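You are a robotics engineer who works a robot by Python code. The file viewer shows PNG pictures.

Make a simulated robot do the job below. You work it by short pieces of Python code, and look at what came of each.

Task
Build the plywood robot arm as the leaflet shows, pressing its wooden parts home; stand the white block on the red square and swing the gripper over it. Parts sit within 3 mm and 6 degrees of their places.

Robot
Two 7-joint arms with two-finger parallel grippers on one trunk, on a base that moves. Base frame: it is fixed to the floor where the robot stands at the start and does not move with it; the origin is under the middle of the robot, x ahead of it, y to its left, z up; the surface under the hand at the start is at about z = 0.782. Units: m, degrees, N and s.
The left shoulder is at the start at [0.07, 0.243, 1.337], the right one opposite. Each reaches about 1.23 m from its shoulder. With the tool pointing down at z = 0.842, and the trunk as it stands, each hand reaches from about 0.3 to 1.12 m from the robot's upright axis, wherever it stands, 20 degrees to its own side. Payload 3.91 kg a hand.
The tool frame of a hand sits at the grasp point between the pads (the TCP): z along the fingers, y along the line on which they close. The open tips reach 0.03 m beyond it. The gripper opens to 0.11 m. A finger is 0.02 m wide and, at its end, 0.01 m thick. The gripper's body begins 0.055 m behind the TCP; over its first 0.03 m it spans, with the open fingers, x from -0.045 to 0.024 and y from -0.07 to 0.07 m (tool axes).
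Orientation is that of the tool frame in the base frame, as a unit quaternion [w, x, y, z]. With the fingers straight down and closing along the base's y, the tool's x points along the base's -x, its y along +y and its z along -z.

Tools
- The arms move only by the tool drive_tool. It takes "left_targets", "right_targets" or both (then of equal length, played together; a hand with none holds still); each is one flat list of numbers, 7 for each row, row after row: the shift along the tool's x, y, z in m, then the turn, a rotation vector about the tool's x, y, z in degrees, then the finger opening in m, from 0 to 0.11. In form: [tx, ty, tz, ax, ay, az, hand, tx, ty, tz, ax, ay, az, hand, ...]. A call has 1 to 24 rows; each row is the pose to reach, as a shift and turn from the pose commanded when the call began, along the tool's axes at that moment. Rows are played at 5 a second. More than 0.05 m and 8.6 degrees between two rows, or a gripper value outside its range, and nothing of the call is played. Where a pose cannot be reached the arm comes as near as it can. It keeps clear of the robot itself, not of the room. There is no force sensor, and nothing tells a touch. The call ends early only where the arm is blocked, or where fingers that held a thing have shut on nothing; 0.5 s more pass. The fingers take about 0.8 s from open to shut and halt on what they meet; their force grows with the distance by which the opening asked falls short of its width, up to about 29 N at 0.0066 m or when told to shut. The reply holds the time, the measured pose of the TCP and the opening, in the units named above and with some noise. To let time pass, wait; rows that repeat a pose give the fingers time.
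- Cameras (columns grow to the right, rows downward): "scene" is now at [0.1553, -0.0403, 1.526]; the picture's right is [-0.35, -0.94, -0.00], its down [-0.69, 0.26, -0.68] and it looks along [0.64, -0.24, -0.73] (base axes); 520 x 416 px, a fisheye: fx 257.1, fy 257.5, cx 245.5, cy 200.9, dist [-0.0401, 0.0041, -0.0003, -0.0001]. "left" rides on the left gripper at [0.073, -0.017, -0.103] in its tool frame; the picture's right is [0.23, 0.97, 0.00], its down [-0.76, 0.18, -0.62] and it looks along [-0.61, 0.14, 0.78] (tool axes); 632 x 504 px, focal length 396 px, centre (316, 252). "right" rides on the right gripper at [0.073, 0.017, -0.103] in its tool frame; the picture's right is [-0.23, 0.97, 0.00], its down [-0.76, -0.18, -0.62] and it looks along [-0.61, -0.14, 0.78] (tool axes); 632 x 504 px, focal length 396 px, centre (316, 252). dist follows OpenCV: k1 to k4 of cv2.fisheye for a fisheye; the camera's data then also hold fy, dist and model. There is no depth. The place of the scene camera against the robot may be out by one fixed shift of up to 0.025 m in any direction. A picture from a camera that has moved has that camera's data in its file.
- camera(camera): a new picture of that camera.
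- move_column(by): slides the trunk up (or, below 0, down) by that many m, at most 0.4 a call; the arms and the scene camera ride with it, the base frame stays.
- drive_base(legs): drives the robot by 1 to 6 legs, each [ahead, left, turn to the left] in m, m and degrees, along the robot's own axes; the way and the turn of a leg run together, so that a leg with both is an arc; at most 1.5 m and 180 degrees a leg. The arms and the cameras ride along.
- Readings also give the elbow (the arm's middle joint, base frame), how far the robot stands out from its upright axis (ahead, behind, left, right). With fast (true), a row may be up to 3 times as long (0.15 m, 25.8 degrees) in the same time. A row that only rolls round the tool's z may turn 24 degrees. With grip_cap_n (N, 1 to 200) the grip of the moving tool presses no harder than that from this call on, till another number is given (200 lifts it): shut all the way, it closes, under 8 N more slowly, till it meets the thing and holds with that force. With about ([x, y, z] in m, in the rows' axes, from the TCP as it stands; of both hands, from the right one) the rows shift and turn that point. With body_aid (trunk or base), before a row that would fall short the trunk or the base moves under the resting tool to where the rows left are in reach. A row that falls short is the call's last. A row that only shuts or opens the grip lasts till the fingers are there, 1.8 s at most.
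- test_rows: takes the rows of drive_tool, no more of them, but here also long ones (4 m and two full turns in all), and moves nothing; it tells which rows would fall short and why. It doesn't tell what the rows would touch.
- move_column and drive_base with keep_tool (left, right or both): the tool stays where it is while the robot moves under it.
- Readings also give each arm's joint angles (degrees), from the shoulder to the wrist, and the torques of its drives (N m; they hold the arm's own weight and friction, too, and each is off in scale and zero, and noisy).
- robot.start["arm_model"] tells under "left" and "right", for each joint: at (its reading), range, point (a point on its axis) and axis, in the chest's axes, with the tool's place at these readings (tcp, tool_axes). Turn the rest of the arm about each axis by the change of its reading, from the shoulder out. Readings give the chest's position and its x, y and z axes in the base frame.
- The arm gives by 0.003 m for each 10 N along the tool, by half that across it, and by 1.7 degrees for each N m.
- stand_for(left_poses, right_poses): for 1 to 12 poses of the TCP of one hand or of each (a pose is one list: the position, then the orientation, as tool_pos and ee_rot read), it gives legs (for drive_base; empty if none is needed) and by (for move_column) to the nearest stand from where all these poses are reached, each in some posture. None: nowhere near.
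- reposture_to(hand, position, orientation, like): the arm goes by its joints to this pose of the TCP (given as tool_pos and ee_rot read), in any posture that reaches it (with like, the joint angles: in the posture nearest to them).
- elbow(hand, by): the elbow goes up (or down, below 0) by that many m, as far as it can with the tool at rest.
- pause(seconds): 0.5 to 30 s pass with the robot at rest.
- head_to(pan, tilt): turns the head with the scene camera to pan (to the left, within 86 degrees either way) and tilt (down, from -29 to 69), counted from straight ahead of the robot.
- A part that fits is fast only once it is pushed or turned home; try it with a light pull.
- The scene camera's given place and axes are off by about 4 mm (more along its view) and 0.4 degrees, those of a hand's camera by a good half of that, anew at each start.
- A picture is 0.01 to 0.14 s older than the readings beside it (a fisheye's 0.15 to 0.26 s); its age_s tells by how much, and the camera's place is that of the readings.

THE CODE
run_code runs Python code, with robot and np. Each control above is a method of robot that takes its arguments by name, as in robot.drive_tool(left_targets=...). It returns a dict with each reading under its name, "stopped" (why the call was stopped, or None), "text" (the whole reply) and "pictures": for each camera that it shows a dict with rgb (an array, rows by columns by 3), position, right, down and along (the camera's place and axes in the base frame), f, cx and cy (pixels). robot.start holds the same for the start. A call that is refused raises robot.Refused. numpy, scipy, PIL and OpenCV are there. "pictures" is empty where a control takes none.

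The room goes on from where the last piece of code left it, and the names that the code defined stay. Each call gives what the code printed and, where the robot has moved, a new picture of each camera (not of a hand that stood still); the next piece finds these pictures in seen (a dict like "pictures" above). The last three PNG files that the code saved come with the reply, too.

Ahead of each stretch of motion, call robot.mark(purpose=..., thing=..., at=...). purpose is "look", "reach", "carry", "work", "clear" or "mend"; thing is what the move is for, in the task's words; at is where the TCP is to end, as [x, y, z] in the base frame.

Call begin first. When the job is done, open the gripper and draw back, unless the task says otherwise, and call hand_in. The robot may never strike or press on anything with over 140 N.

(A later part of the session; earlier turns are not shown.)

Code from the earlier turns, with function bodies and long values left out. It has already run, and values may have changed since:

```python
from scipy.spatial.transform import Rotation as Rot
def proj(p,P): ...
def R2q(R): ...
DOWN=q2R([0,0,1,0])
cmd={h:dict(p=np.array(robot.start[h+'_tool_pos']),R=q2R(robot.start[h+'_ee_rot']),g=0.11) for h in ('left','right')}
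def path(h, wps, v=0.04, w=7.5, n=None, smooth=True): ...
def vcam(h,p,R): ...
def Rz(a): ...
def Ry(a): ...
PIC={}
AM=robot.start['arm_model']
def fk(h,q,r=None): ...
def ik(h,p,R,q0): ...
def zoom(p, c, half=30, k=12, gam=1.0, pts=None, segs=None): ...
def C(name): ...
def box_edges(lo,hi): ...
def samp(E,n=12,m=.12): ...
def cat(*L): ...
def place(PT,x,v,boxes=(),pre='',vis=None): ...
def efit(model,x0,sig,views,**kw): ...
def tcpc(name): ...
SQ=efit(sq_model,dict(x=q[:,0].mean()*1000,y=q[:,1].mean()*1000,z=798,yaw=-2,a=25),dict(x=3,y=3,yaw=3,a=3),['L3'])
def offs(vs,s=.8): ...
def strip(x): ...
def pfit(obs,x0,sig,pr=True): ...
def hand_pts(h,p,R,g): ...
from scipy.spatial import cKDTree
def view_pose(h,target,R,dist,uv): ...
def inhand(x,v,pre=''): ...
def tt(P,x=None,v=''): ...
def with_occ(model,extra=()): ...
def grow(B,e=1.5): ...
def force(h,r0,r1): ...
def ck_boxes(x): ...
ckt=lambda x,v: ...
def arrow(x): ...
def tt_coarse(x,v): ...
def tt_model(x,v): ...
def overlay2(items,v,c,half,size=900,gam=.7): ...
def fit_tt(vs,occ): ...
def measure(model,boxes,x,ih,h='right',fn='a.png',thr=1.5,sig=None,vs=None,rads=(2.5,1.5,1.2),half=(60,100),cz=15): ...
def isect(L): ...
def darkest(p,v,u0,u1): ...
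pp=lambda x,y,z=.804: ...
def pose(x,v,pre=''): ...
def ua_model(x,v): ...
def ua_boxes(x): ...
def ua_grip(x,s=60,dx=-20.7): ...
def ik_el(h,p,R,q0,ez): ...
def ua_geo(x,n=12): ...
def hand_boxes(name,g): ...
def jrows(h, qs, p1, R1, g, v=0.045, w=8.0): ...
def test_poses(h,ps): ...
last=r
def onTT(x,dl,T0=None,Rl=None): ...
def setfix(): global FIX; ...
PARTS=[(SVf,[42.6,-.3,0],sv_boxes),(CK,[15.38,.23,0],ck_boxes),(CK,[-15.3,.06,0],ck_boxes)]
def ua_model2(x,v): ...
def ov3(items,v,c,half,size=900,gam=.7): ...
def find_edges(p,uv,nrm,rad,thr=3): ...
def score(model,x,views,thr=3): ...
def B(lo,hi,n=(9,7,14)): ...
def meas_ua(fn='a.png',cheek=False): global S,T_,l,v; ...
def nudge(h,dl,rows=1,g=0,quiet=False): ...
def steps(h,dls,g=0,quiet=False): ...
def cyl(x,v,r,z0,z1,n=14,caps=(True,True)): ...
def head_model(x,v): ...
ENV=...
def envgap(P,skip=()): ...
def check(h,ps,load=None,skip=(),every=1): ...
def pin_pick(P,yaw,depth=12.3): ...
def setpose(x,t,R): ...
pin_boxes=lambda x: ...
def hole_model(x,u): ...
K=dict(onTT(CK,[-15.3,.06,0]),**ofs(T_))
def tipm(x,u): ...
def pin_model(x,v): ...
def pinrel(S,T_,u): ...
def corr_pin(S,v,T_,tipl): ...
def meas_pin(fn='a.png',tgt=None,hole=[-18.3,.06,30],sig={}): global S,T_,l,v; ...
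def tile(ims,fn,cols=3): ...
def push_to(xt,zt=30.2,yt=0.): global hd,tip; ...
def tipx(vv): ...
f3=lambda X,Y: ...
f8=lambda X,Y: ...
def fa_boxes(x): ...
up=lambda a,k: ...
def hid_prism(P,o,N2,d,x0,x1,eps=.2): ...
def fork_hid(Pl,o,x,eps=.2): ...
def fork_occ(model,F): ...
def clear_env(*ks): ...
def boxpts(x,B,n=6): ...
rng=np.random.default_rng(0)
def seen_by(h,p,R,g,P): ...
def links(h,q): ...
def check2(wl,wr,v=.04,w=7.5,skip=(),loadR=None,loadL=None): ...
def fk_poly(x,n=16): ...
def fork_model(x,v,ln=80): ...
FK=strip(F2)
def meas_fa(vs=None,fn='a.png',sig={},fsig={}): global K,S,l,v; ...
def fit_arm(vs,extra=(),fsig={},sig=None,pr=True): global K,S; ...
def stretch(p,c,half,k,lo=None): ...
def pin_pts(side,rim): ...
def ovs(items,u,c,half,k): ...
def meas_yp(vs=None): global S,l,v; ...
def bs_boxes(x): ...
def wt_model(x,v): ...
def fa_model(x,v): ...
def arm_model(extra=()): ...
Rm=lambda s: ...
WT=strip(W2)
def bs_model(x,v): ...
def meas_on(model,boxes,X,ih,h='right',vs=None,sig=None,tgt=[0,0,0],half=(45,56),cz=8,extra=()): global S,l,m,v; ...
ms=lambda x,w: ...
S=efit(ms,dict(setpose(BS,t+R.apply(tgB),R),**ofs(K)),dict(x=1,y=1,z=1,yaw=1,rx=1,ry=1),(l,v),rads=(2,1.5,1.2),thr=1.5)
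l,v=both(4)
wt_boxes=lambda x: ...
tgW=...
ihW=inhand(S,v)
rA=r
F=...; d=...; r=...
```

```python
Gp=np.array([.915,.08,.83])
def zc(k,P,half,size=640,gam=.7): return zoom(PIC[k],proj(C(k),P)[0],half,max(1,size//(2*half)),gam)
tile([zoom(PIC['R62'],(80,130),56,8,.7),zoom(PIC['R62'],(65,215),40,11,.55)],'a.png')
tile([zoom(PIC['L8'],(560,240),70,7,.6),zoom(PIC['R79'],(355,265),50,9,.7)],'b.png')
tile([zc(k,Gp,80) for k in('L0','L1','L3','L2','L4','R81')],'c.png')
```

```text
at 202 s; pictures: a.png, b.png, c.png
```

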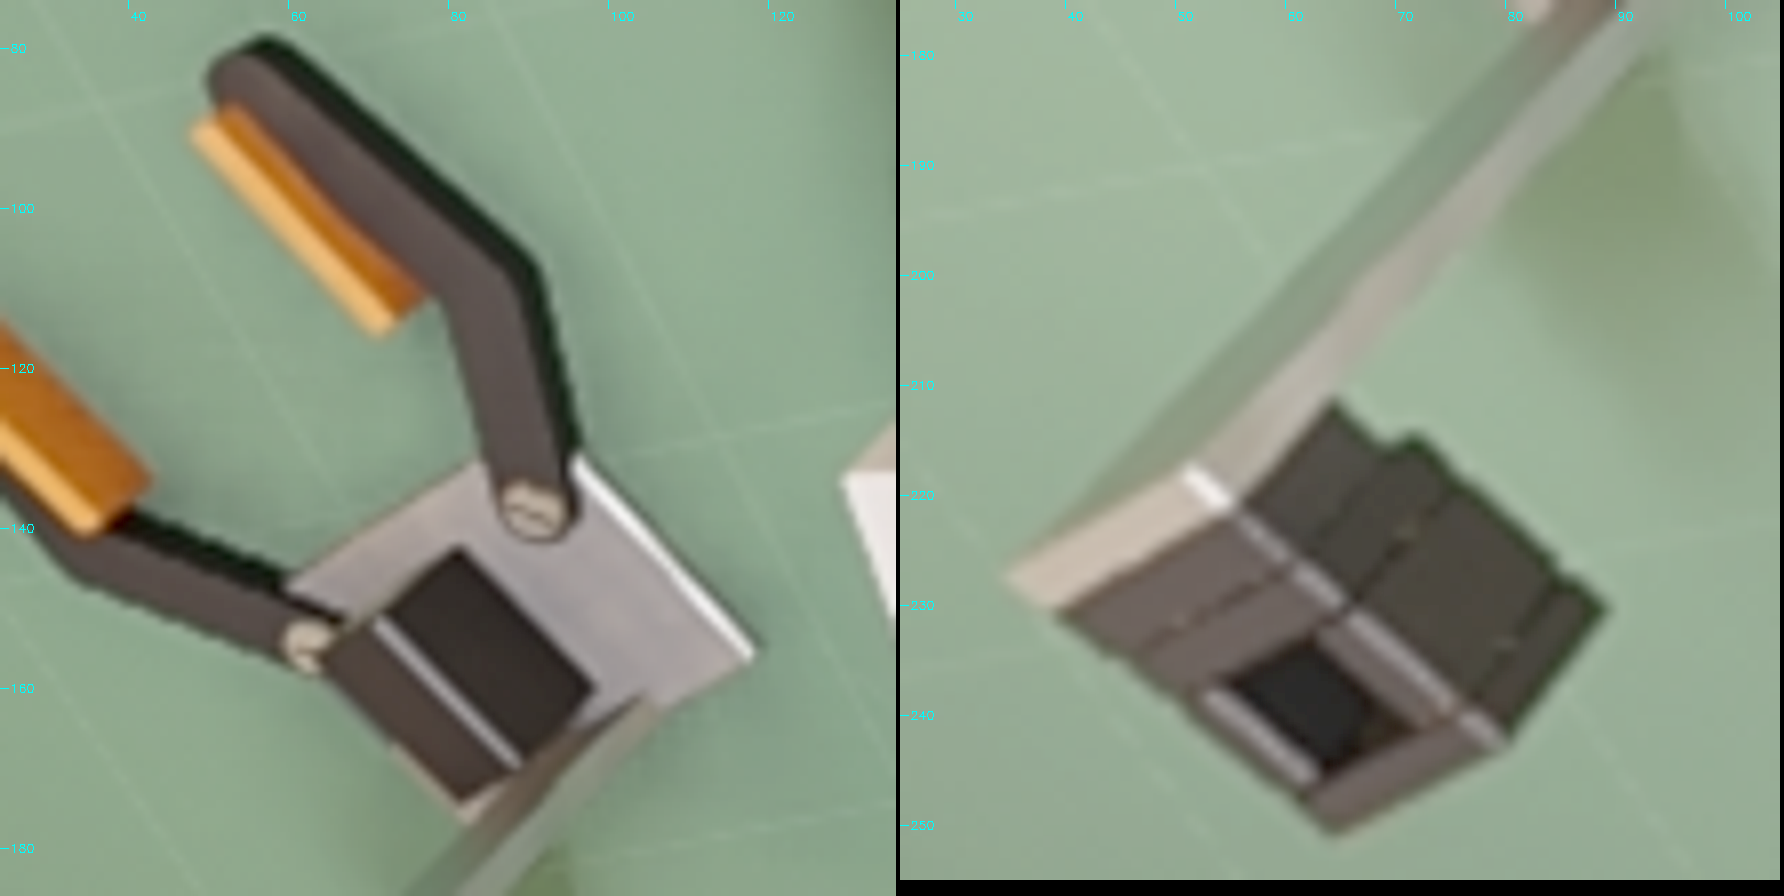

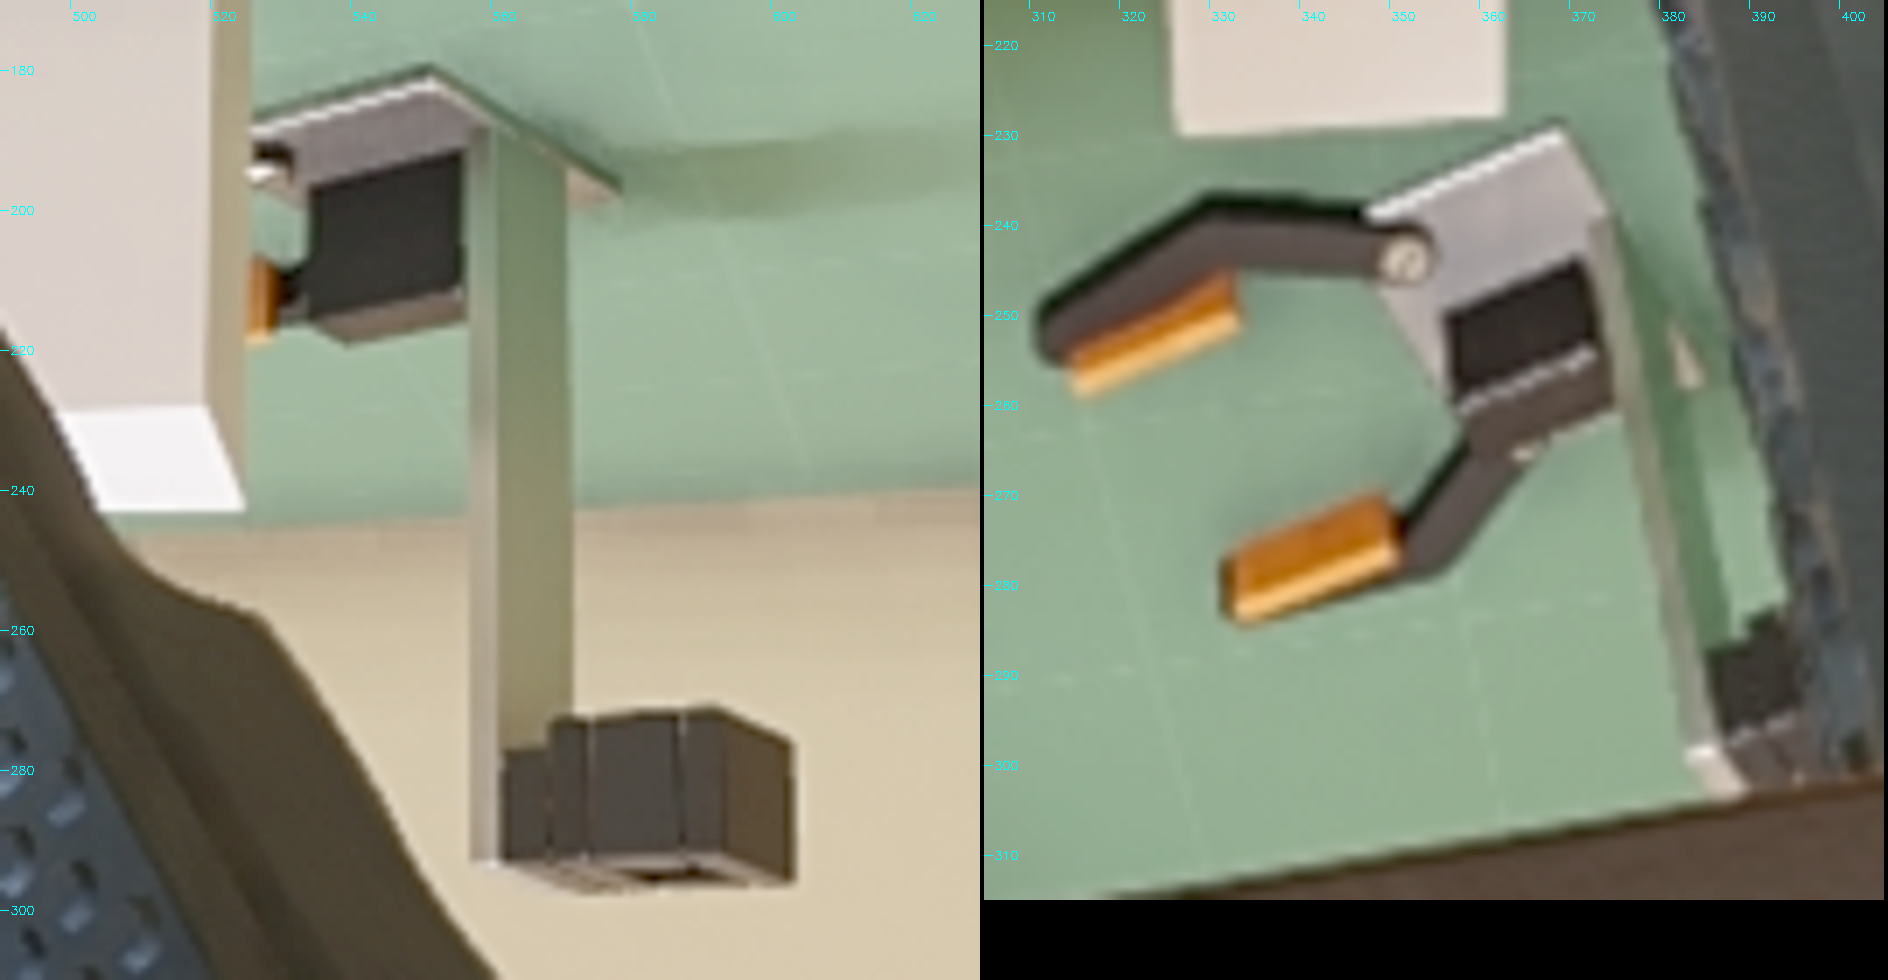

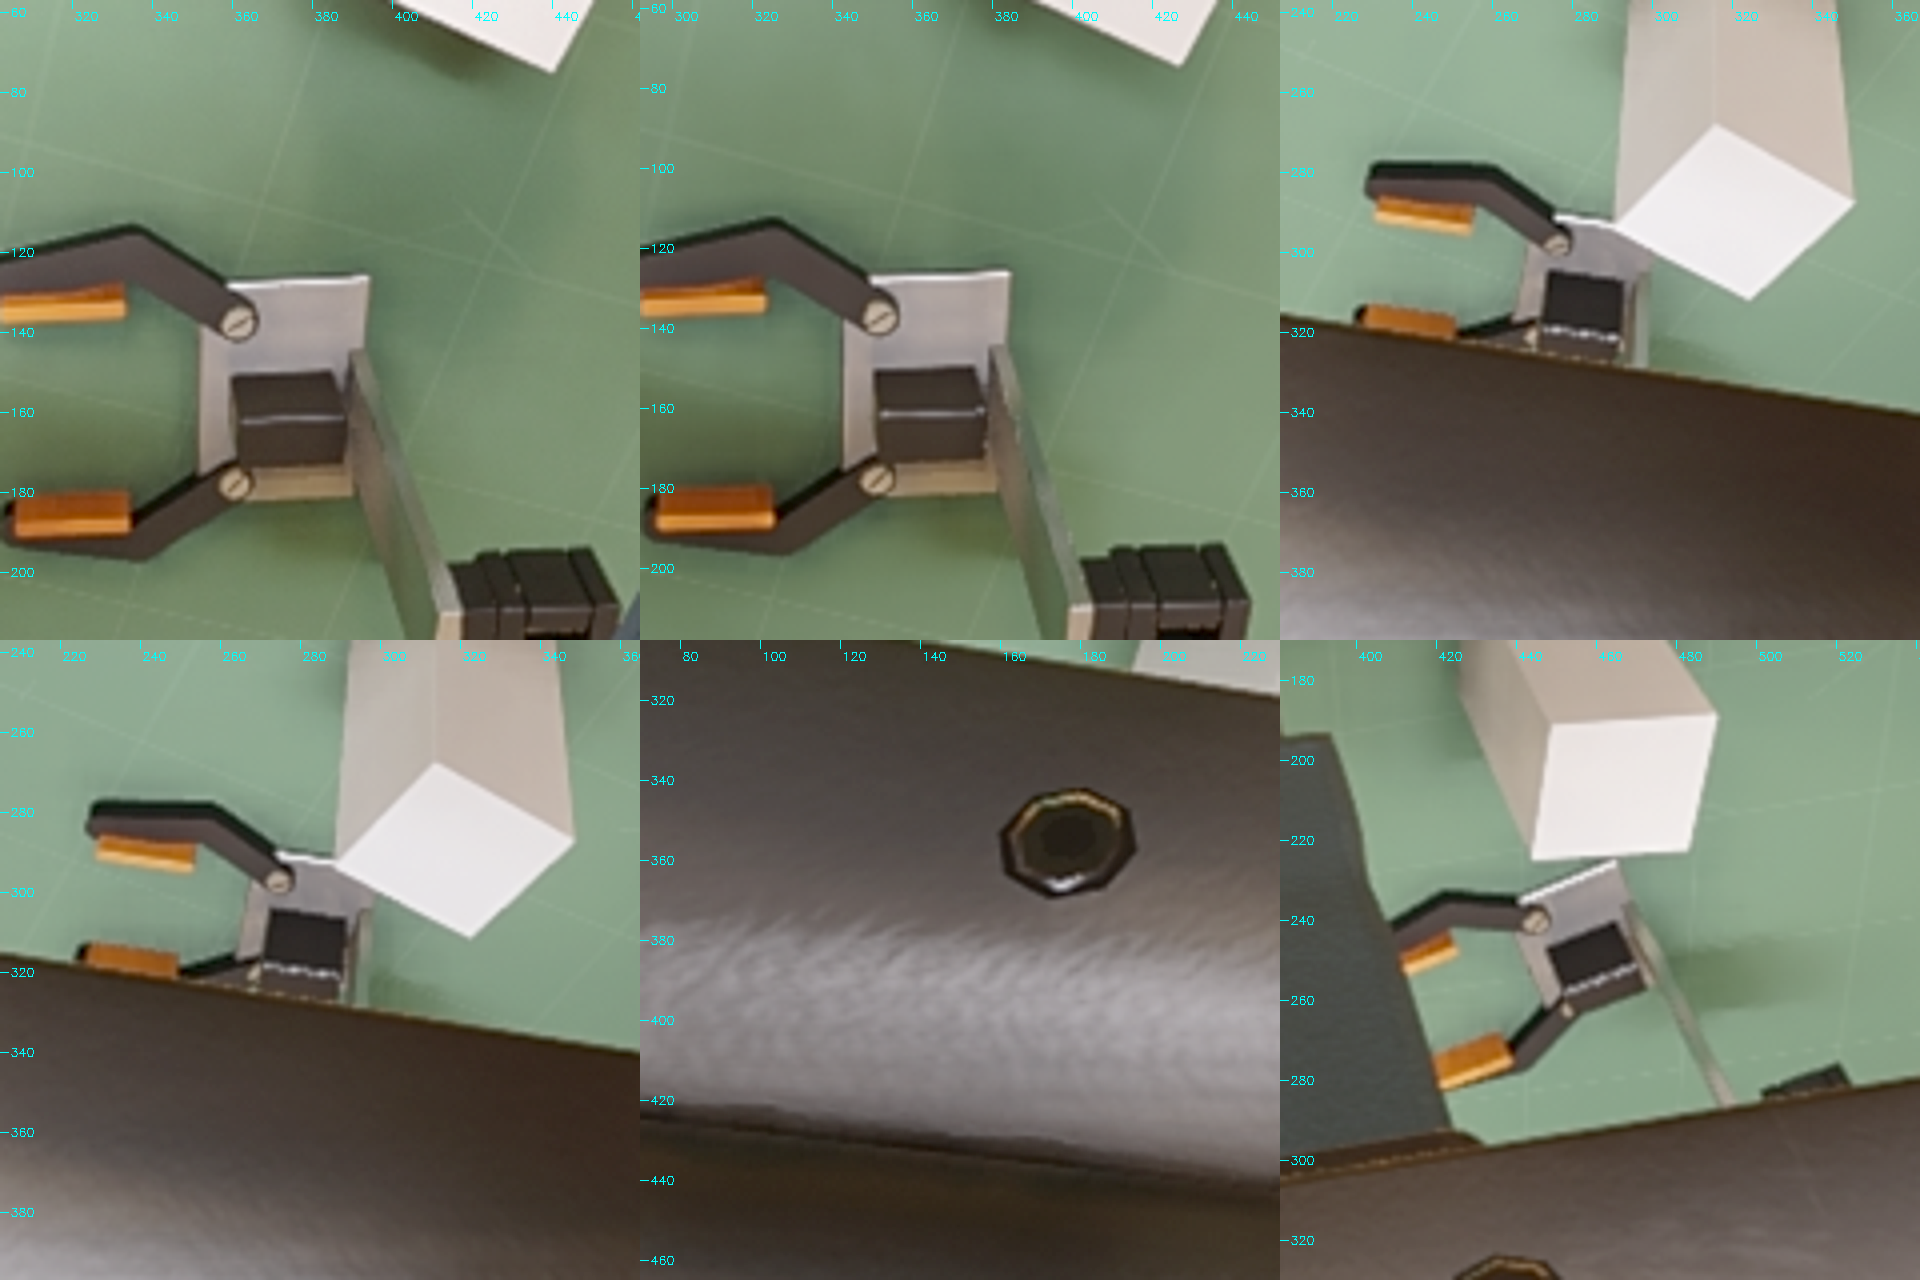

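```python
oR62=dict(oxR62=-1.75,oyR62=-1.4,ozR62=-.9);oR79=dict(oxR79=-.24,oyR79=-.5,ozR79=-2.7)
obs=[('R62',a,b) for a,b in[('[so,yb,sh]',(50.5,217)),('[-so,yb,sh]',(34,227.3)),('[so,-so,sh]',(80,242.5)),('[-so,-so,sh]',(64.5,251.3)),('[so,-so,0]',(89.5,230.3)),('[so,so,0]',(71.7,214)),('[so,ya,zb]',(64.3,210.7)),('[so,ya,sh]',(55,221.7)),('[pw,ya,z0]',(119,155.5)),('[pw,yp,z0]',(97,130.3)),('[ji,j1,jz]',(47.6,90.5)),('[ji,j0,jz]',(71.5,116.2)),('[-ji-3,j0,jz]',(34.5,141.3))]]
obs+=[('L8',a,b) for a,b in[('[so,yb,sh]',(557.3,292.7)),('[so,-so,sh]',(593.5,291.8)),('[-so,-so,sh]',(603.8,296)),('[so,-so,0]',(592.5,270.8)),('[-so,-so,0]',(603.5,276.2)),('[so,so,0]',(568.7,272.4)),('[pw,ya,z0]',(551.5,179)),('[-pw,ya,z0]',(579,195.5))]]
obs+=[('R79',a,b) for a,b in[('[so,yb,sh]',(383,298.7)),('[pw,ya,z0]',(368.7,228.5)),('[ji,j1,jz]',(315.5,259.5)),('[ji,j0,jz]',(333.8,251.3)),('[-ji-3,j1,jz]',(333.3,284.3)),('[-ji-3,j0,jz]',(351,277))]]
TG=pfit(obs,dict(x=910,y=130,z=872,yaw=190,so=9.5,si=5.3,sh=18,ya=16,yb=20,zb=4,z0=-90,pw=22,yp=46,ji=23,j0=60,j1=88,jz=-75,**oR62,**oR79),dict(x=20,y=20,z=20,yaw=20,so=2,sh=3,ya=3,yb=3,zb=3,z0=20,pw=5,yp=10,ji=5,j0=10,j1=10,jz=10,**offs(['L8'],1.5),**offs(['R62','R79'],.7)))
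def tg_boxes(x):
    g=lambda s:eval(s,{},x)
    return [g('[-so,-so,0],[-si,so,sh]'),g('[si,-so,0],[so,so,sh]'),g('[-so,-so,0],[so,-si,sh]'),g('[-so,si,0],[so,so,sh]'),g('[-so,so-1,zb],[so,ya+1,sh]'),g('[-so,ya,z0+1],[so,yb,sh]'),g('[-pw,ya,z0],[pw,yp,z0+3]'),g('[-6,yb+1,z0+2],[6,yb+22,z0+23]'),g('[ji,j0,z0+3],[ji+3,j1,jz]'),g('[-ji-3,j0,z0+3],[-ji,j1,jz]')]
def tg_env(x): return tg_boxes(x)+[([s*17+min(s,0)*19,x['yp']-10,x['z0']],[s*17+max(s,0)*19,x['j1']+4,x['z0']+9]) for s in(-1,1)]
def tg_model(x,v):
    g=lambda s:eval(s,{},x);B=tg_boxes(x);E=box_edges(*g('[-so,-so,0],[so,so,sh]'));E=[e for e in E if not(e[0][1]>1 and e[1][2]>1)];Eb=box_edges(*B[5])
    E+=[(g(f'[{s}*so,so,{z}]'),g(f'[{s}*so,ya,{z}]')) for s in(-1,1) for z in('zb','sh')]
    return place(cat(samp(E,9,.15),samp(box_edges(*g('[-si,-si,0],[si,si,sh]'))[:8],6,.2),samp(Eb[8:],24,.05),samp([e for e in Eb[:4] if e[0][2]>0],8),samp([e for e in box_edges(*B[6]) if e[1][2]<x['z0']+1],8),samp(box_edges(*B[8])[4:8]+box_edges(*B[9])[4:8],6)),x,v,B)
BL=pfit([('R62','[-a,-a,h]',(172.5,132)),('R62','[a,-a,h]',(129.5,134)),('R62','[a,a,h]',(144,175.5)),('R62','[-a,a,h]',(186.5,173)),('R79','[a,-a,h]',(326.5,230)),('R79','[a,a,h]',(362.7,227.8))],dict(x=838,y=77,z=782,yaw=-10,a=16,h=80,**oR62,**oR79),dict(x=10,y=10,yaw=20,a=2,h=5))
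bl_boxes=lambda x:[([-x['a'],-x['a'],0],[x['a'],x['a'],x['h']])]
def bl_model(x,v): B=bl_boxes(x);return place(samp(box_edges(*B[0]),14,.1),x,v,B)
vb=['R62','R79','R58','L8','L51'];BL=efit(with_occ(bl_model),dict(BL,oxR58=-2.5,oyR58=-1.9,ozR58=-2.7),dict(x=1,y=1,z=1,yaw=2,a=1,h=2,**offs(vb,1)),vb,rads=(5,3,1.5,1.2));print(score(bl_model,BL,vb))
mt=with_occ(tg_model,[(*pose(BL,''),grow(bl_boxes(BL),3))]);vg=['R62','R79','R54','L8','L0','L52','R66']
TG=efit(mt,dict(TG,oxR54=-2,oyR54=-1.5,ozR54=-1.7,oxL52=1.6,oyL52=-.7,ozL52=.6,oxR66=1,oyR66=-.8,ozR66=-2.7),offs(vg[2:],1.5),vg[2:],rads=(4,2.5,1.5),pr=False)
TG=efit(mt,TG,dict(x=1,y=1,z=1,yaw=1,so=.5,si=.5,sh=.5,ya=.5,yb=.5,zb=.5,z0=1,pw=.5,ji=.5,jz=.5,**offs(vg,.7)),vg,rads=(2,1.5,1.2));print(score(mt,TG,vg))
tile([ov3([(mt,TG)],k,proj(C(k),tt([0,5,5],TG,k))[0],32,640,.6) for k in('R62','L8','L0','L52','R66','R54')],'a.png')
```

```text
x=939.51(1.42) y=120.96(0.64) z=873.24(1.38) yaw=196.28(0.26) so=9.83(0.13) sh=18.42(0.30) ya=15.92(0.25) yb=19.96(0.29) zb=2.83(0.64) z0=-89.62(0.60) pw=25.58(0.42) yp=45.76(0.52) ji=23.88(0.29) j0=67.54(0.45) j1=93.85(0.58) jz=-77.20(0.72) oxL8=-0.49(1.32) oyL8=-0.59(0.80) ozL8=-0.29(1.07) oxR62=-1.92(0.59) oyR62=-1.49(0.60) ozR62=-1.06(0.60) oxR79=0.07(0.59) oyR79=-0.29(0.54) ozR79=-2.47(0.61)
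 res [ 0.1  0.3  0.4 -0.5 -0.   0.4 -0.4  0.2  0.1  0.1 -0.1  0.1 -0.1 -0.1 -0.2 -0.8  0.6 -0.  -0.2  0.2 -0.3 -0.  -0.1  0.1  0.2  0.1 -0.1  0.4 -0.3 -0.2  0.3
 -0.1  0.1  0.  -0.2 -0.6 -0.1  0.4  0.5 -0.   0.   0.1 -0.3  0.1  0.2 -0.1 -0.1 -0.3 -0.3  0.   0.3 -0.1 -0.   0.1]
x=839.02(0.54) y=76.63(0.32) yaw=-8.36(0.44) a=17.66(0.14) h=82.29(0.97)
 res [ 1.1 -0.4 -0.7  0.5  0.1  0.  -0.6 -0.1  0.6  0.1 -0.6 -0.1]
x=838.04(0.53) y=76.08(0.42) z=782.43(0.68) yaw=-8.35(0.17) a=17.98(0.05) h=82.23(0.28) oxR62=-1.74(0.51) oyR62=-1.19(0.51) ozR62=-1.03(0.73) oxR79=-0.24(0.58) oyR79=0.32(0.44) ozR79=-1.93(0.79) oxR58=-2.38(0.51) oyR58=-1.85(0.51) ozR58=-2.86(0.65) oxL8=0.25(0.76) oyL8=-0.57(0.49) ozL8=0.16(0.56) oxL51=-1.35(0.54) oyL51=-1.06(0.69) ozL51=-0.20(0.58)
{'R62': (126, 0.12), 'R79': (101, 0.16), 'R58': (125, 0.15), 'L8': (101, 0.15), 'L51': (64, 0.09)}
[0.99, 1.0, 0.96, 0.7, 1.0]
x=939.75(0.50) y=121.03(0.29) z=872.96(0.42) yaw=196.08(0.14) so=10.09(0.07) si=5.38(0.10) sh=18.54(0.14) ya=16.02(0.10) yb=19.74(0.10) zb=3.26(0.18) z0=-87.51(0.31) pw=25.91(0.24) ji=23.72(0.12) jz=-77.25(0.30) oxR62=-1.90(0.43) oyR62=-1.36(0.33) ozR62=-1.35(0.47) oxR79=0.02(0.50) oyR79=-0.04(0.29) ozR79=-2.47(0.54) oxR54=-2.40(0.44) oyR54=-1.73(0.33) ozR54=-2.53(0.45) oxL8=-2.25(0.63) oyL8=-0.40(0.33) ozL8=0.80(0.36) oxL0=-0.04(0.41) oyL0=-0.27(0.32) ozL0=-0.07(0.50) oxL52=-0.22(0.66) oyL52=0.05(0.29) ozL52=0.37(0.36) oxR66=0.50(0.60) oyR66=-1.87(0.32) ozR66=-2.98(0.40)
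{'R62': (224, 0.21), 'R79': (133, 0.19), 'R54': (218, 0.2), 'L8': (193, 0.25), 'L0': (222, 0.25), 'L52': (165, 0.2), 'R66': (146, 0.23)}
[0.92, 0.94, 0.93, 0.83, 0.88, 0.91, 0.66]
at 202 s; pictures: a.png
```

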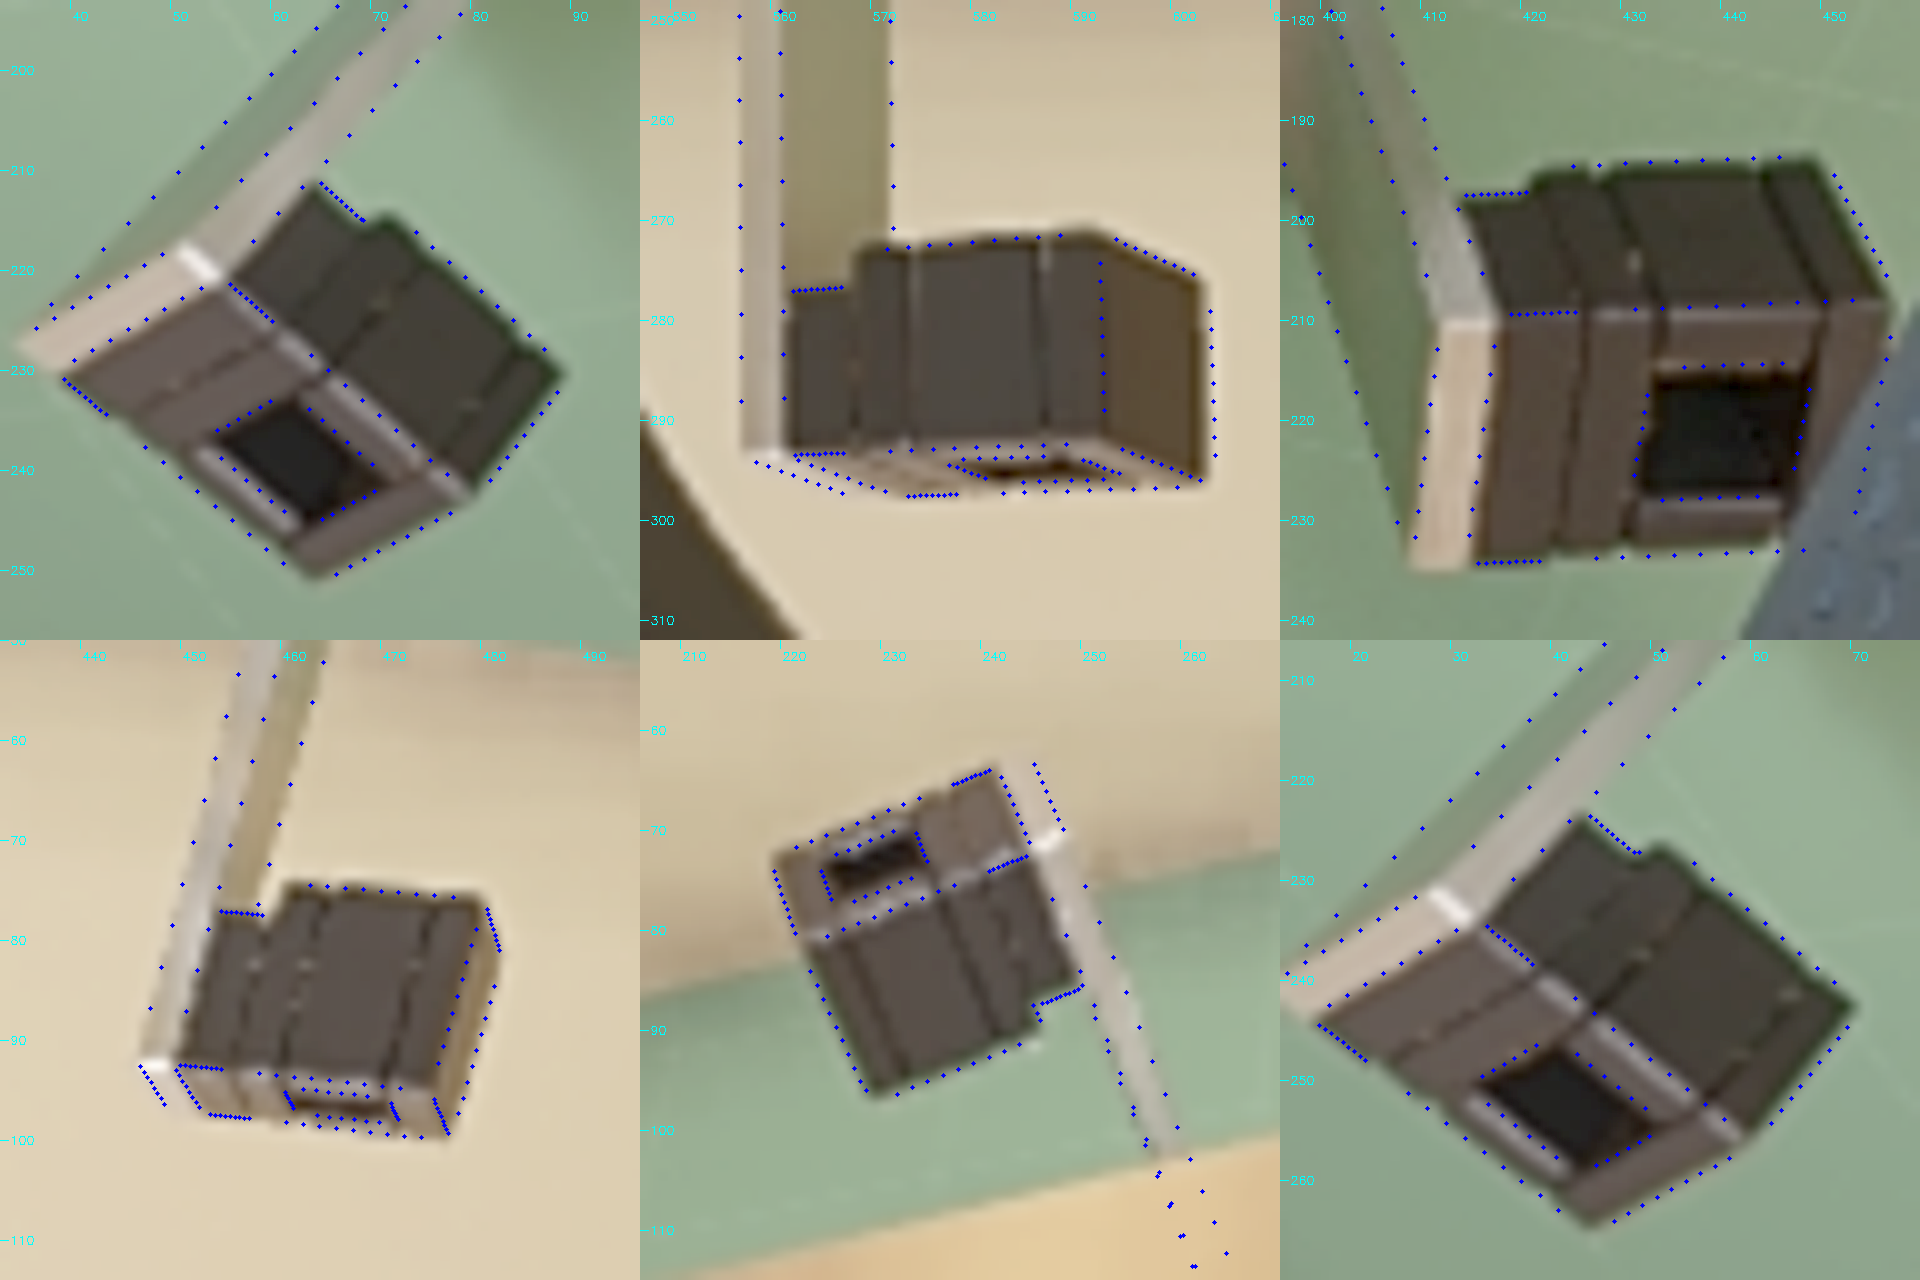

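```python
BL0=strip(BL);TG0=dict(strip(TG),z0=-90.3)
RkB=Rz(BL0['yaw']-90)*DOWN;pkBl=tt([0,0,82.2-20+30],BL0);RpB=Rz(SQ['yaw']-90)*DOWN;ppBl=tt([0,0,82.2+10],SQ)
RkG=Rz(TG0['yaw']+90)*DOWN;pkG=tt([0,8,31.5],TG0);RpG=Rz(90.2)*DOWN;ppG=tt([0,125.85+8,13.2+31.5],FK)
q=last['left_joint angles'];print(fk('left',q)[2][:2],fk('right',last['right_joint angles'])[2][:2],AM['left']['range'])
for nm,p,R in(('pickB',pkBl,RkB),('placeB',ppBl,RpB),('pickG',pkG,RkG),('placeG',ppG,RpG)):
    q,e=ik('left',p,R,q);print(nm,p.round(3),q.round(),round(e,1),fk('left',q)[2][3].round(2),np.linalg.norm(p-R.apply([0,0,.19])-fk('left',q)[2][1]).round(3))
print(robot.stand_for(left_poses=[[*map(float,p),*map(float,R2q(R))] for p,R in((pkBl,RkB),(ppBl,RpB),(pkG,RkG),(ppG,RpG))])['text'])
def hand_ov(view,hv,c,half,k):
    a,R=tcpc(hv);E=box_edges([-.045,-.07,-.135],[.024,.07,-.055])+box_edges([.03,-.005,-.145],[.105,.039,-.088]);return zoom(PIC[view],c,half,k,.6,segs=[proj(C(view),R.apply(np.array(e))+a) for e in E])
tile([hand_ov('L63','R63',(110,85),90,5),hand_ov('L52','R52',(85,120),90,5),hand_ov('L81','R81',(140,250),90,5),hand_ov('L29','R29',(120,220),110,4)],'a.png',2)
```

```text
[[ 0.1029 -0.3399  1.4854]
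 [ 0.0619 -0.2636  1.4846]] [[ 0.2503 -0.6145  1.4876]
 [ 0.2913 -0.6909  1.4884]] [[-66.0, 170.0], [-23.0, 147.0], [-147.0, 147.0], [2.0, 144.0], [-164.0, 164.0], [-115.0, 115.0], [-172.0, 172.0]]
pickB [0.838 0.076 0.875] [ 56.  23. -75.  58.  63. -75. -92.] 0.0 [0.36 0.1  1.21] 0.946
placeB [0.699 0.221 0.89 ] [ 53.  40. -72.  69.  66. -74. -91.] 0.0 [0.22 0.19 1.23] 0.897
pickG [0.942 0.113 0.904] [ 64.   6. -71.  23.  65. -73. -85.] 0.0 [ 0.49 -0.01  1.26] 1.034
placeG [0.693 0.151 1.028] [  40.   36.  -41.   88.   51. -100.   93.] 0.1 [0.2  0.15 1.16] 0.801
legs: [[0.225, -0.075, 0.0]]
by: 0.0
at 202 s; pictures: scene, a.png
```

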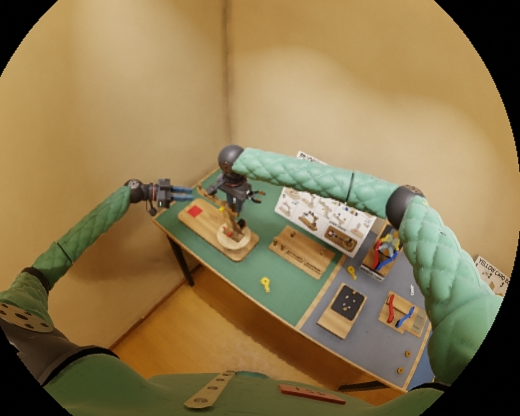

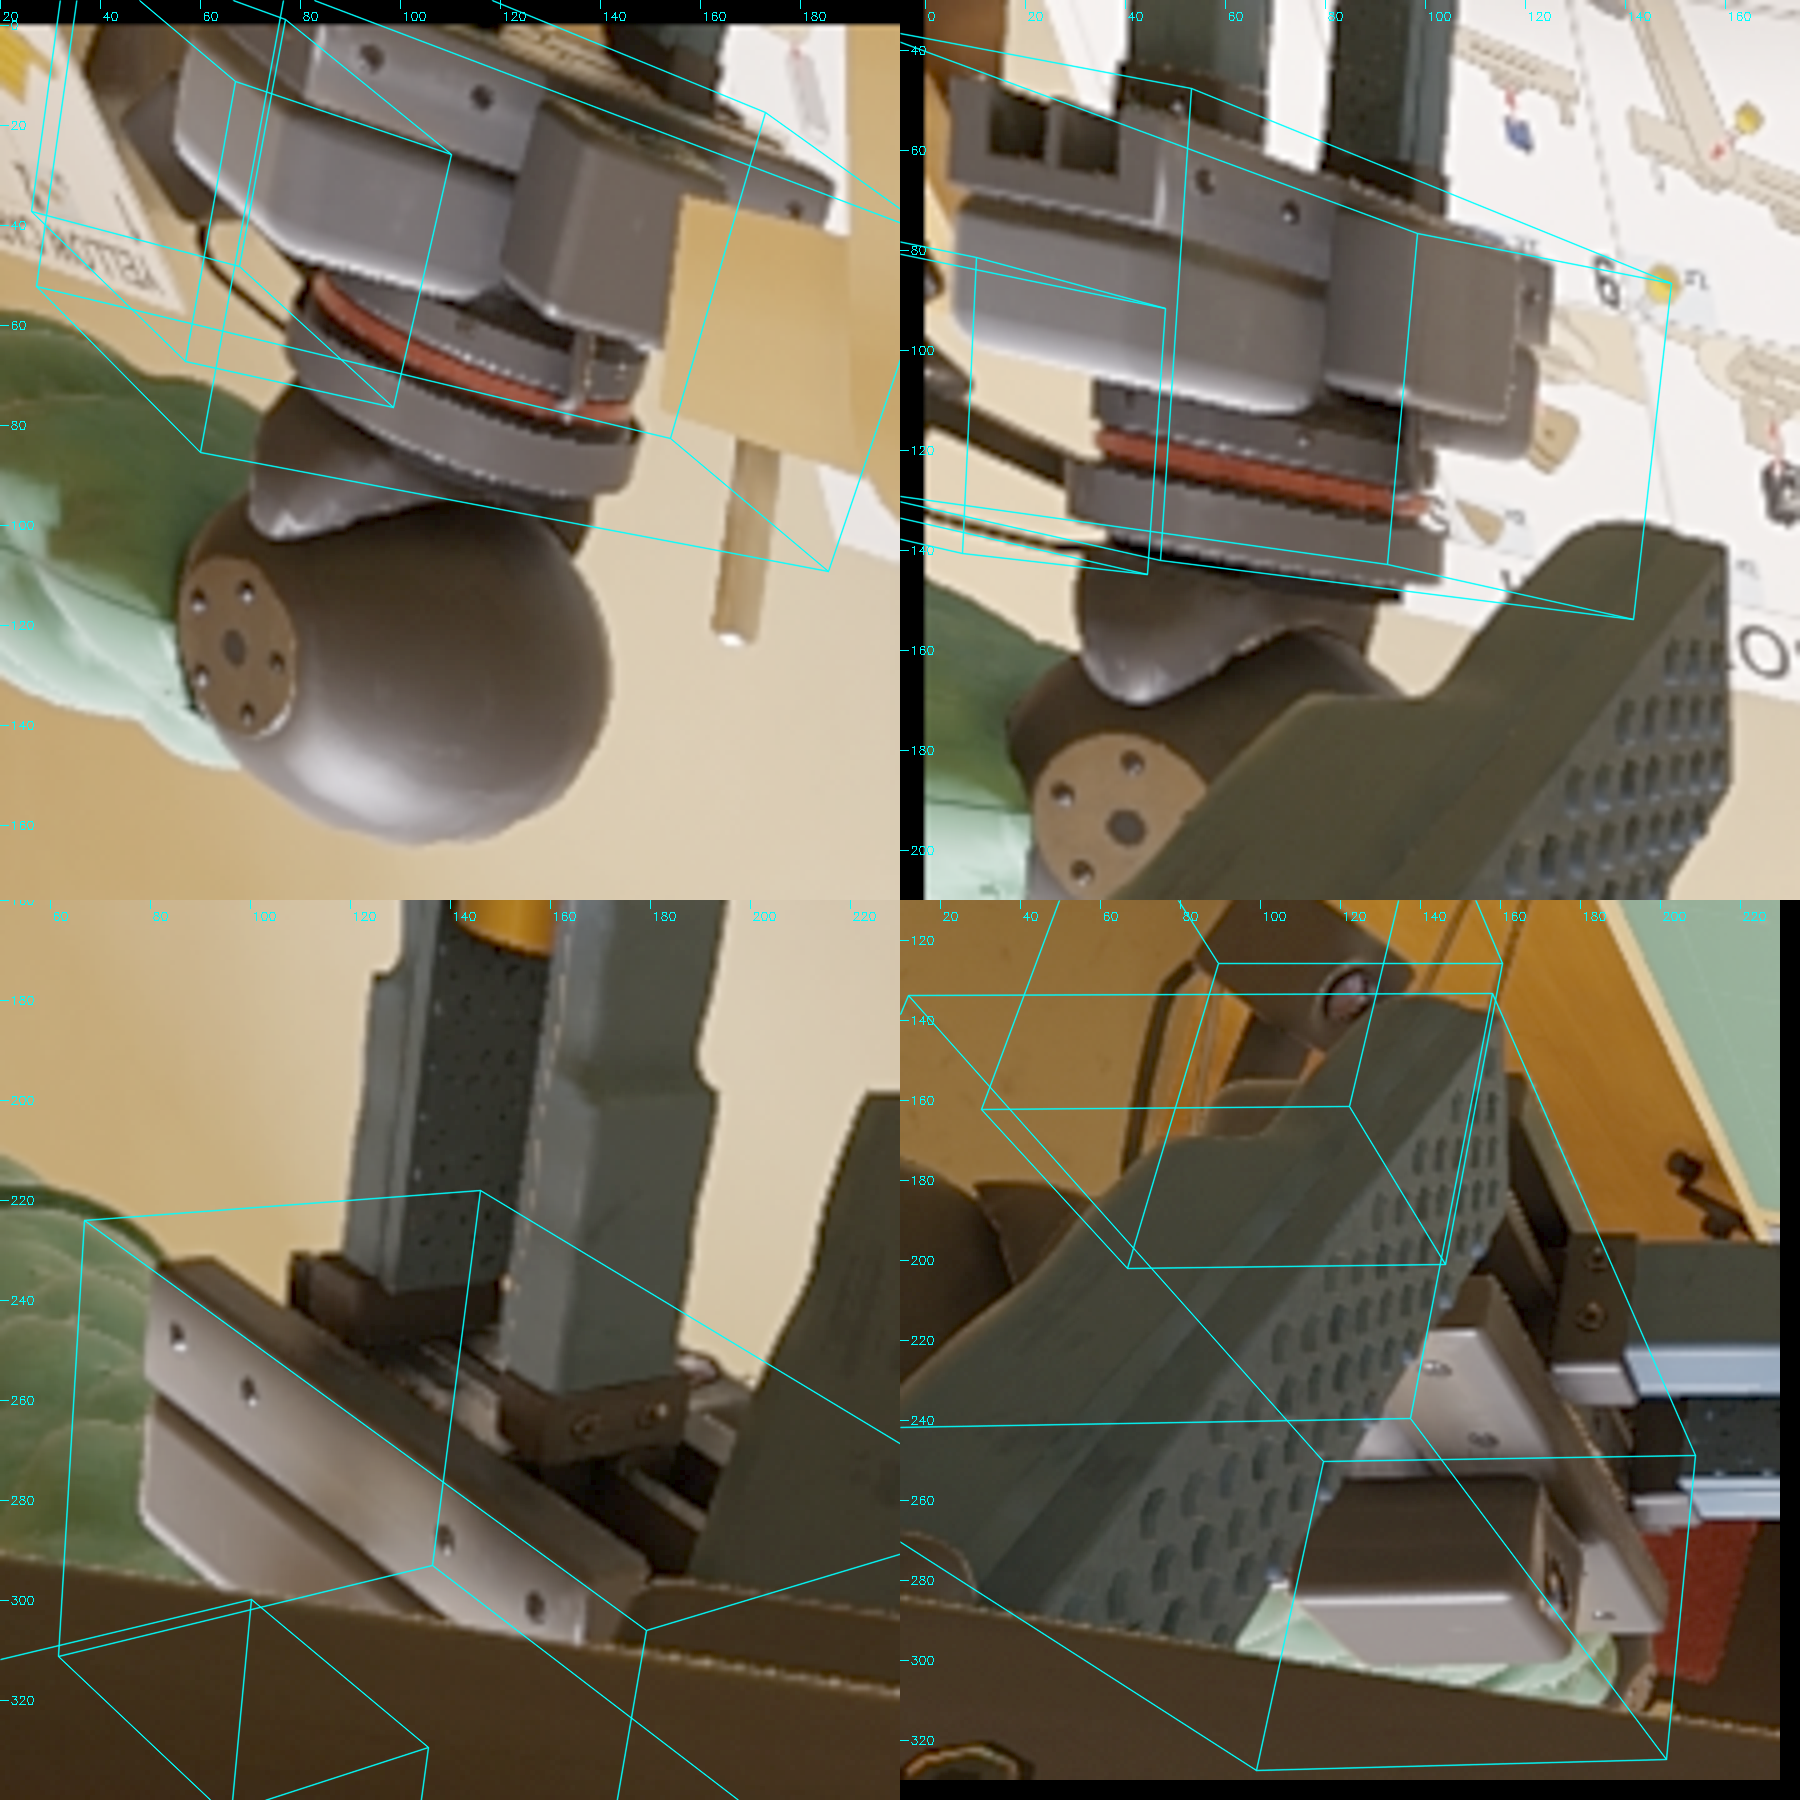

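```python
test_poses('left',path('left',[((.75,.15,1.1),RkB,.06),(pkG+[0,0,.1],RkG,.04),(pkG,RkG,.04)]))
PARTS.append((dict(),[0,35.6-48.3,149.85+13.2],lambda x:[([-13,-13,0],[13,13,26])]));setfix()
ENV['toygrip']=(*pose(TG0,''),tg_env(TG0));ENV['block']=(*pose(BL0,''),bl_boxes(BL0))
c=cmd['left'];Rm=lambda s:c['R']*Rot.from_rotvec(s*(c['R'].inv()*RkB).as_rotvec())
seq=[((.635,.155,1.07),Rm(.3),.04),((.72,.15,1.085),Rm(.7),.055),((.825,.1,1.02),RkB,.06),(pkBl+[0,0,.06],RkB,.06),(pkBl,RkB,.06),(pkBl+[0,0,.05],RkB,.036),((.825,.225,.93),RpB,.036),(ppBl+[0,.004,.03],RpB,.036),(ppBl,RpB,.036),(ppBl+[0,.004,.05],RpB,.06),((.85,.21,.96),RkG,.04),(pkG+[0,0,.05],RkG,.04),(pkG,RkG,.04),(pkG+[0,0,.06],RkG,.02),((.82,.16,1.06),Rz(10)*DOWN,.02),(ppG+[0,.02,.04],RpG,.02),(ppG,RpG,.02)]
q=last['left_joint angles'];HL=[];LL=[]
for p,R,g in path('left',seq):
    q,e=ik('left',p,R,q);HL.append(hand_pts('left',p,R,g));LL.append(links('left',q))
TH,TL=cKDTree(np.concatenate(HL)),cKDTree(np.concatenate(LL));Pp=tt([0,125.85,36.7],FK)
need=np.array([tt(a,FK) for a in[(0,126,36),(0,126,65),(0,146,65),(0,146,-30),(0,65,0),(0,65,45),(0,20,-13)]])
res=[]
for i in range(5000):
    az,pit,ro=rng.uniform(5,70),rng.uniform(45,90),rng.uniform(-20,20);dist=rng.uniform(.22,.32);uv=(rng.uniform(280,420),rng.uniform(100,260))
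    R=Rz(az)*Ry(-pit)*DOWN*Rz(ro);p=view_pose('right',Pp,R,dist,uv)
    if not seen_by('right',p,R,.11,need).all(): continue
    H=hand_pts('right',p,R,.11);d=Pp-vcam('right',p,R)['position'];a_=np.degrees(np.arctan2(d[1],d[0]))
    res.append((min(TH.query(H)[0].min(),TL.query(H)[0].min()-.07,envgap(H)[0]/1000),az,pit,ro,dist,uv,a_,p,R))
res.sort(key=lambda a:-(min(a[0],.035)-.2*a[4]-.0003*a[6]))
for a in res[:10]:
    q,e=ik('right',a[7],a[8],last['right_joint angles']);print(round(a[0],3),np.round(a[1:5],3),np.round(a[5]),round(a[6]),a[7].round(3),'cam',(vcam('right',a[7],a[8])['position']).round(3),q.round(),round(e,1),fk('right',q)[2][3].round(2))
```

```text
every row is in reach
0.039 [12.315 89.307  5.055  0.285] [382. 232.] 11 [0.573 0.099 0.923] cam [0.466 0.099 0.853] [  57.  -18. -121.   59.  -10. -104.  128.] 0.0 [ 0.56 -0.32  1.2 ]
0.042 [14.523 88.87  12.956  0.291] [410. 251.] 10 [0.58  0.096 0.903] cam [0.47  0.102 0.837] [  46.  -13. -105.   58.  -32.  -97.  126.] 0.1 [ 0.54 -0.38  1.12]
0.036 [15.643 89.632 10.745  0.296] [371. 220.] 9 [0.558 0.103 0.923] cam [0.45  0.104 0.855] [  55.  -17. -118.   61.  -17. -103.  130.] 0.2 [ 0.56 -0.34  1.18]
0.036 [22.962 87.971  4.238  0.28 ] [354. 177.] 20 [0.563 0.077 0.965] cam [0.457 0.056 0.898] [  66.  -13. -125.   75.   -8. -103.  129.] 0.0 [ 0.63 -0.34  1.25]
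0.037 [21.242 85.881  7.465  0.284] [372. 223.] 17 [0.569 0.086 0.938] cam [0.459 0.071 0.875] [  55.  -10. -113.   70.  -22.  -98.  122.] 0.1 [ 0.6  -0.38  1.17]
0.032 [17.314 87.653  9.769  0.277] [381. 253.] 11 [0.585 0.104 0.92 ] cam [0.475 0.101 0.855] [  46.  -12. -102.   61.  -35.  -94.  120.] 0.0 [ 0.55 -0.39  1.12]
0.038 [25.025 88.51  -3.428  0.275] [337. 167.] 24 [0.565 0.076 0.975] cam [0.464 0.043 0.904] [  63.  -10. -120.   77.  -16. -101.  116.] 0.1 [ 0.64 -0.36  1.23]
0.037 [12.914 85.427 -8.566  0.289] [350. 226.] 16 [0.56  0.094 0.94 ] cam [0.453 0.075 0.874] [  60.  -17. -122.   65.   -5. -105.  115.] 0.0 [ 0.58 -0.32  1.22]
0.031 [15.271 89.204  9.646  0.274] [393. 211.] 13 [0.579 0.089 0.937] cam [0.47  0.09  0.869] [  53.  -12. -112.   65.  -23. -102.  125.] 0.0 [ 0.58 -0.37  1.17]
0.032 [20.832 89.906 16.834  0.284] [357. 208.] 9 [0.562 0.105 0.941] cam [0.452 0.103 0.876] [  65.  -20. -131.   65.   -2. -102.  146.] 0.0 [ 0.58 -0.3   1.26]
at 202 s; pictures: scene
```

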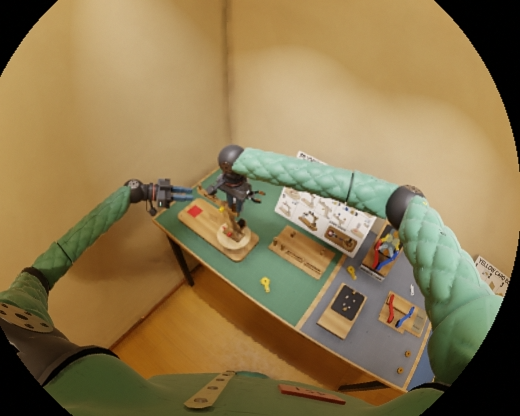

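```python
TH,TL=cKDTree(np.concatenate(HL[-12:])),cKDTree(np.concatenate(LL[-12:]));res=[]
need=np.array([tt(a,FK) for a in[(0,126,36),(0,126,65),(0,146,65),(0,146,-60),(0,65,0),(0,65,45),(0,20,-13)]])
for i in range(4000):
    az,pit,ro=rng.uniform(15,70),rng.uniform(50,75),rng.uniform(-10,10);dist=rng.uniform(.22,.28);uv=(rng.uniform(280,420),rng.uniform(100,260))
    R=Rz(az)*Ry(-pit)*DOWN*Rz(ro);p=view_pose('right',Pp,R,dist,uv)
    if not seen_by('right',p,R,.11,need).all(): continue
    H=hand_pts('right',p,R,.11);d=Pp-vcam('right',p,R)['position'];a_=np.degrees(np.arctan2(d[1],d[0]))
    res.append((min(TH.query(H)[0].min(),TL.query(H)[0].min()-.07,envgap(H)[0]/1000),az,pit,ro,dist,uv,a_,p,R))
res.sort(key=lambda a:-(min(a[0],.035)-.2*a[4]-.0003*a[6]))
for a in res[:8]:
    q,e=ik('right',a[7],a[8],last['right_joint angles']);print(round(a[0],3),np.round(a[1:5],3),np.round(a[5]),round(a[6]),a[7].round(3),'cam',(vcam('right',a[7],a[8])['position']).round(3),q.round(),round(e,1),fk('right',q)[2][3].round(2))
```

```text
0.037 [16.973 74.247 -6.122  0.249] [309. 258.] 11 [0.586 0.125 0.966] cam [0.469 0.098 0.922] [  70.  -18. -125.   68.   12.  -95.  120.] 0.0 [ 0.61 -0.3   1.29]
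0.034 [21.443 74.513 -5.014  0.238] [311. 230.] 16 [0.592 0.115 0.985] cam [0.477 0.081 0.941] [  73.  -16. -125.   74.   11.  -93.  121.] 0.0 [ 0.63 -0.31  1.31]
0.04 [24.33  74.514 -6.542  0.244] [301. 219.] 18 [0.585 0.111 0.99 ] cam [0.473 0.069 0.946] [  73.  -15. -125.   77.    9.  -92.  119.] 0.0 [ 0.64 -0.31  1.32]
0.039 [22.46  73.124 -2.677  0.249] [328. 247.] 18 [0.588 0.106 0.973] cam [0.471 0.072 0.933] [  71.  -14. -123.   75.    9.  -93.  122.] 0.0 [ 0.64 -0.32  1.3 ]
0.037 [31.13  72.727 -3.056  0.243] [292. 209.] 22 [0.584 0.105 1.001] cam [0.474 0.054 0.961] [  76.  -12. -125.   82.    7.  -88.  121.] 0.0 [ 0.67 -0.33  1.34]
0.037 [31.304 72.285  0.992  0.244] [306. 204.] 22 [0.586 0.099 1.005] cam [0.473 0.052 0.967] [  74.  -10. -122.   83.    5.  -88.  122.] 0.0 [ 0.68 -0.35  1.32]
0.035 [28.583 72.697  5.443  0.249] [331. 224.] 20 [0.585 0.097 0.988] cam [0.468 0.06  0.951] [  74.  -12. -125.   81.    8.  -90.  130.] 0.0 [ 0.66 -0.33  1.33]
0.038 [18.191 73.999  8.014  0.258] [412. 247.] 19 [0.591 0.079 0.955] cam [0.469 0.067 0.916] [  68.  -12. -122.   75.    7.  -97.  133.] 0.0 [ 0.64 -0.34  1.27]
at 202 s; pictures: none, as the robot has not moved
```

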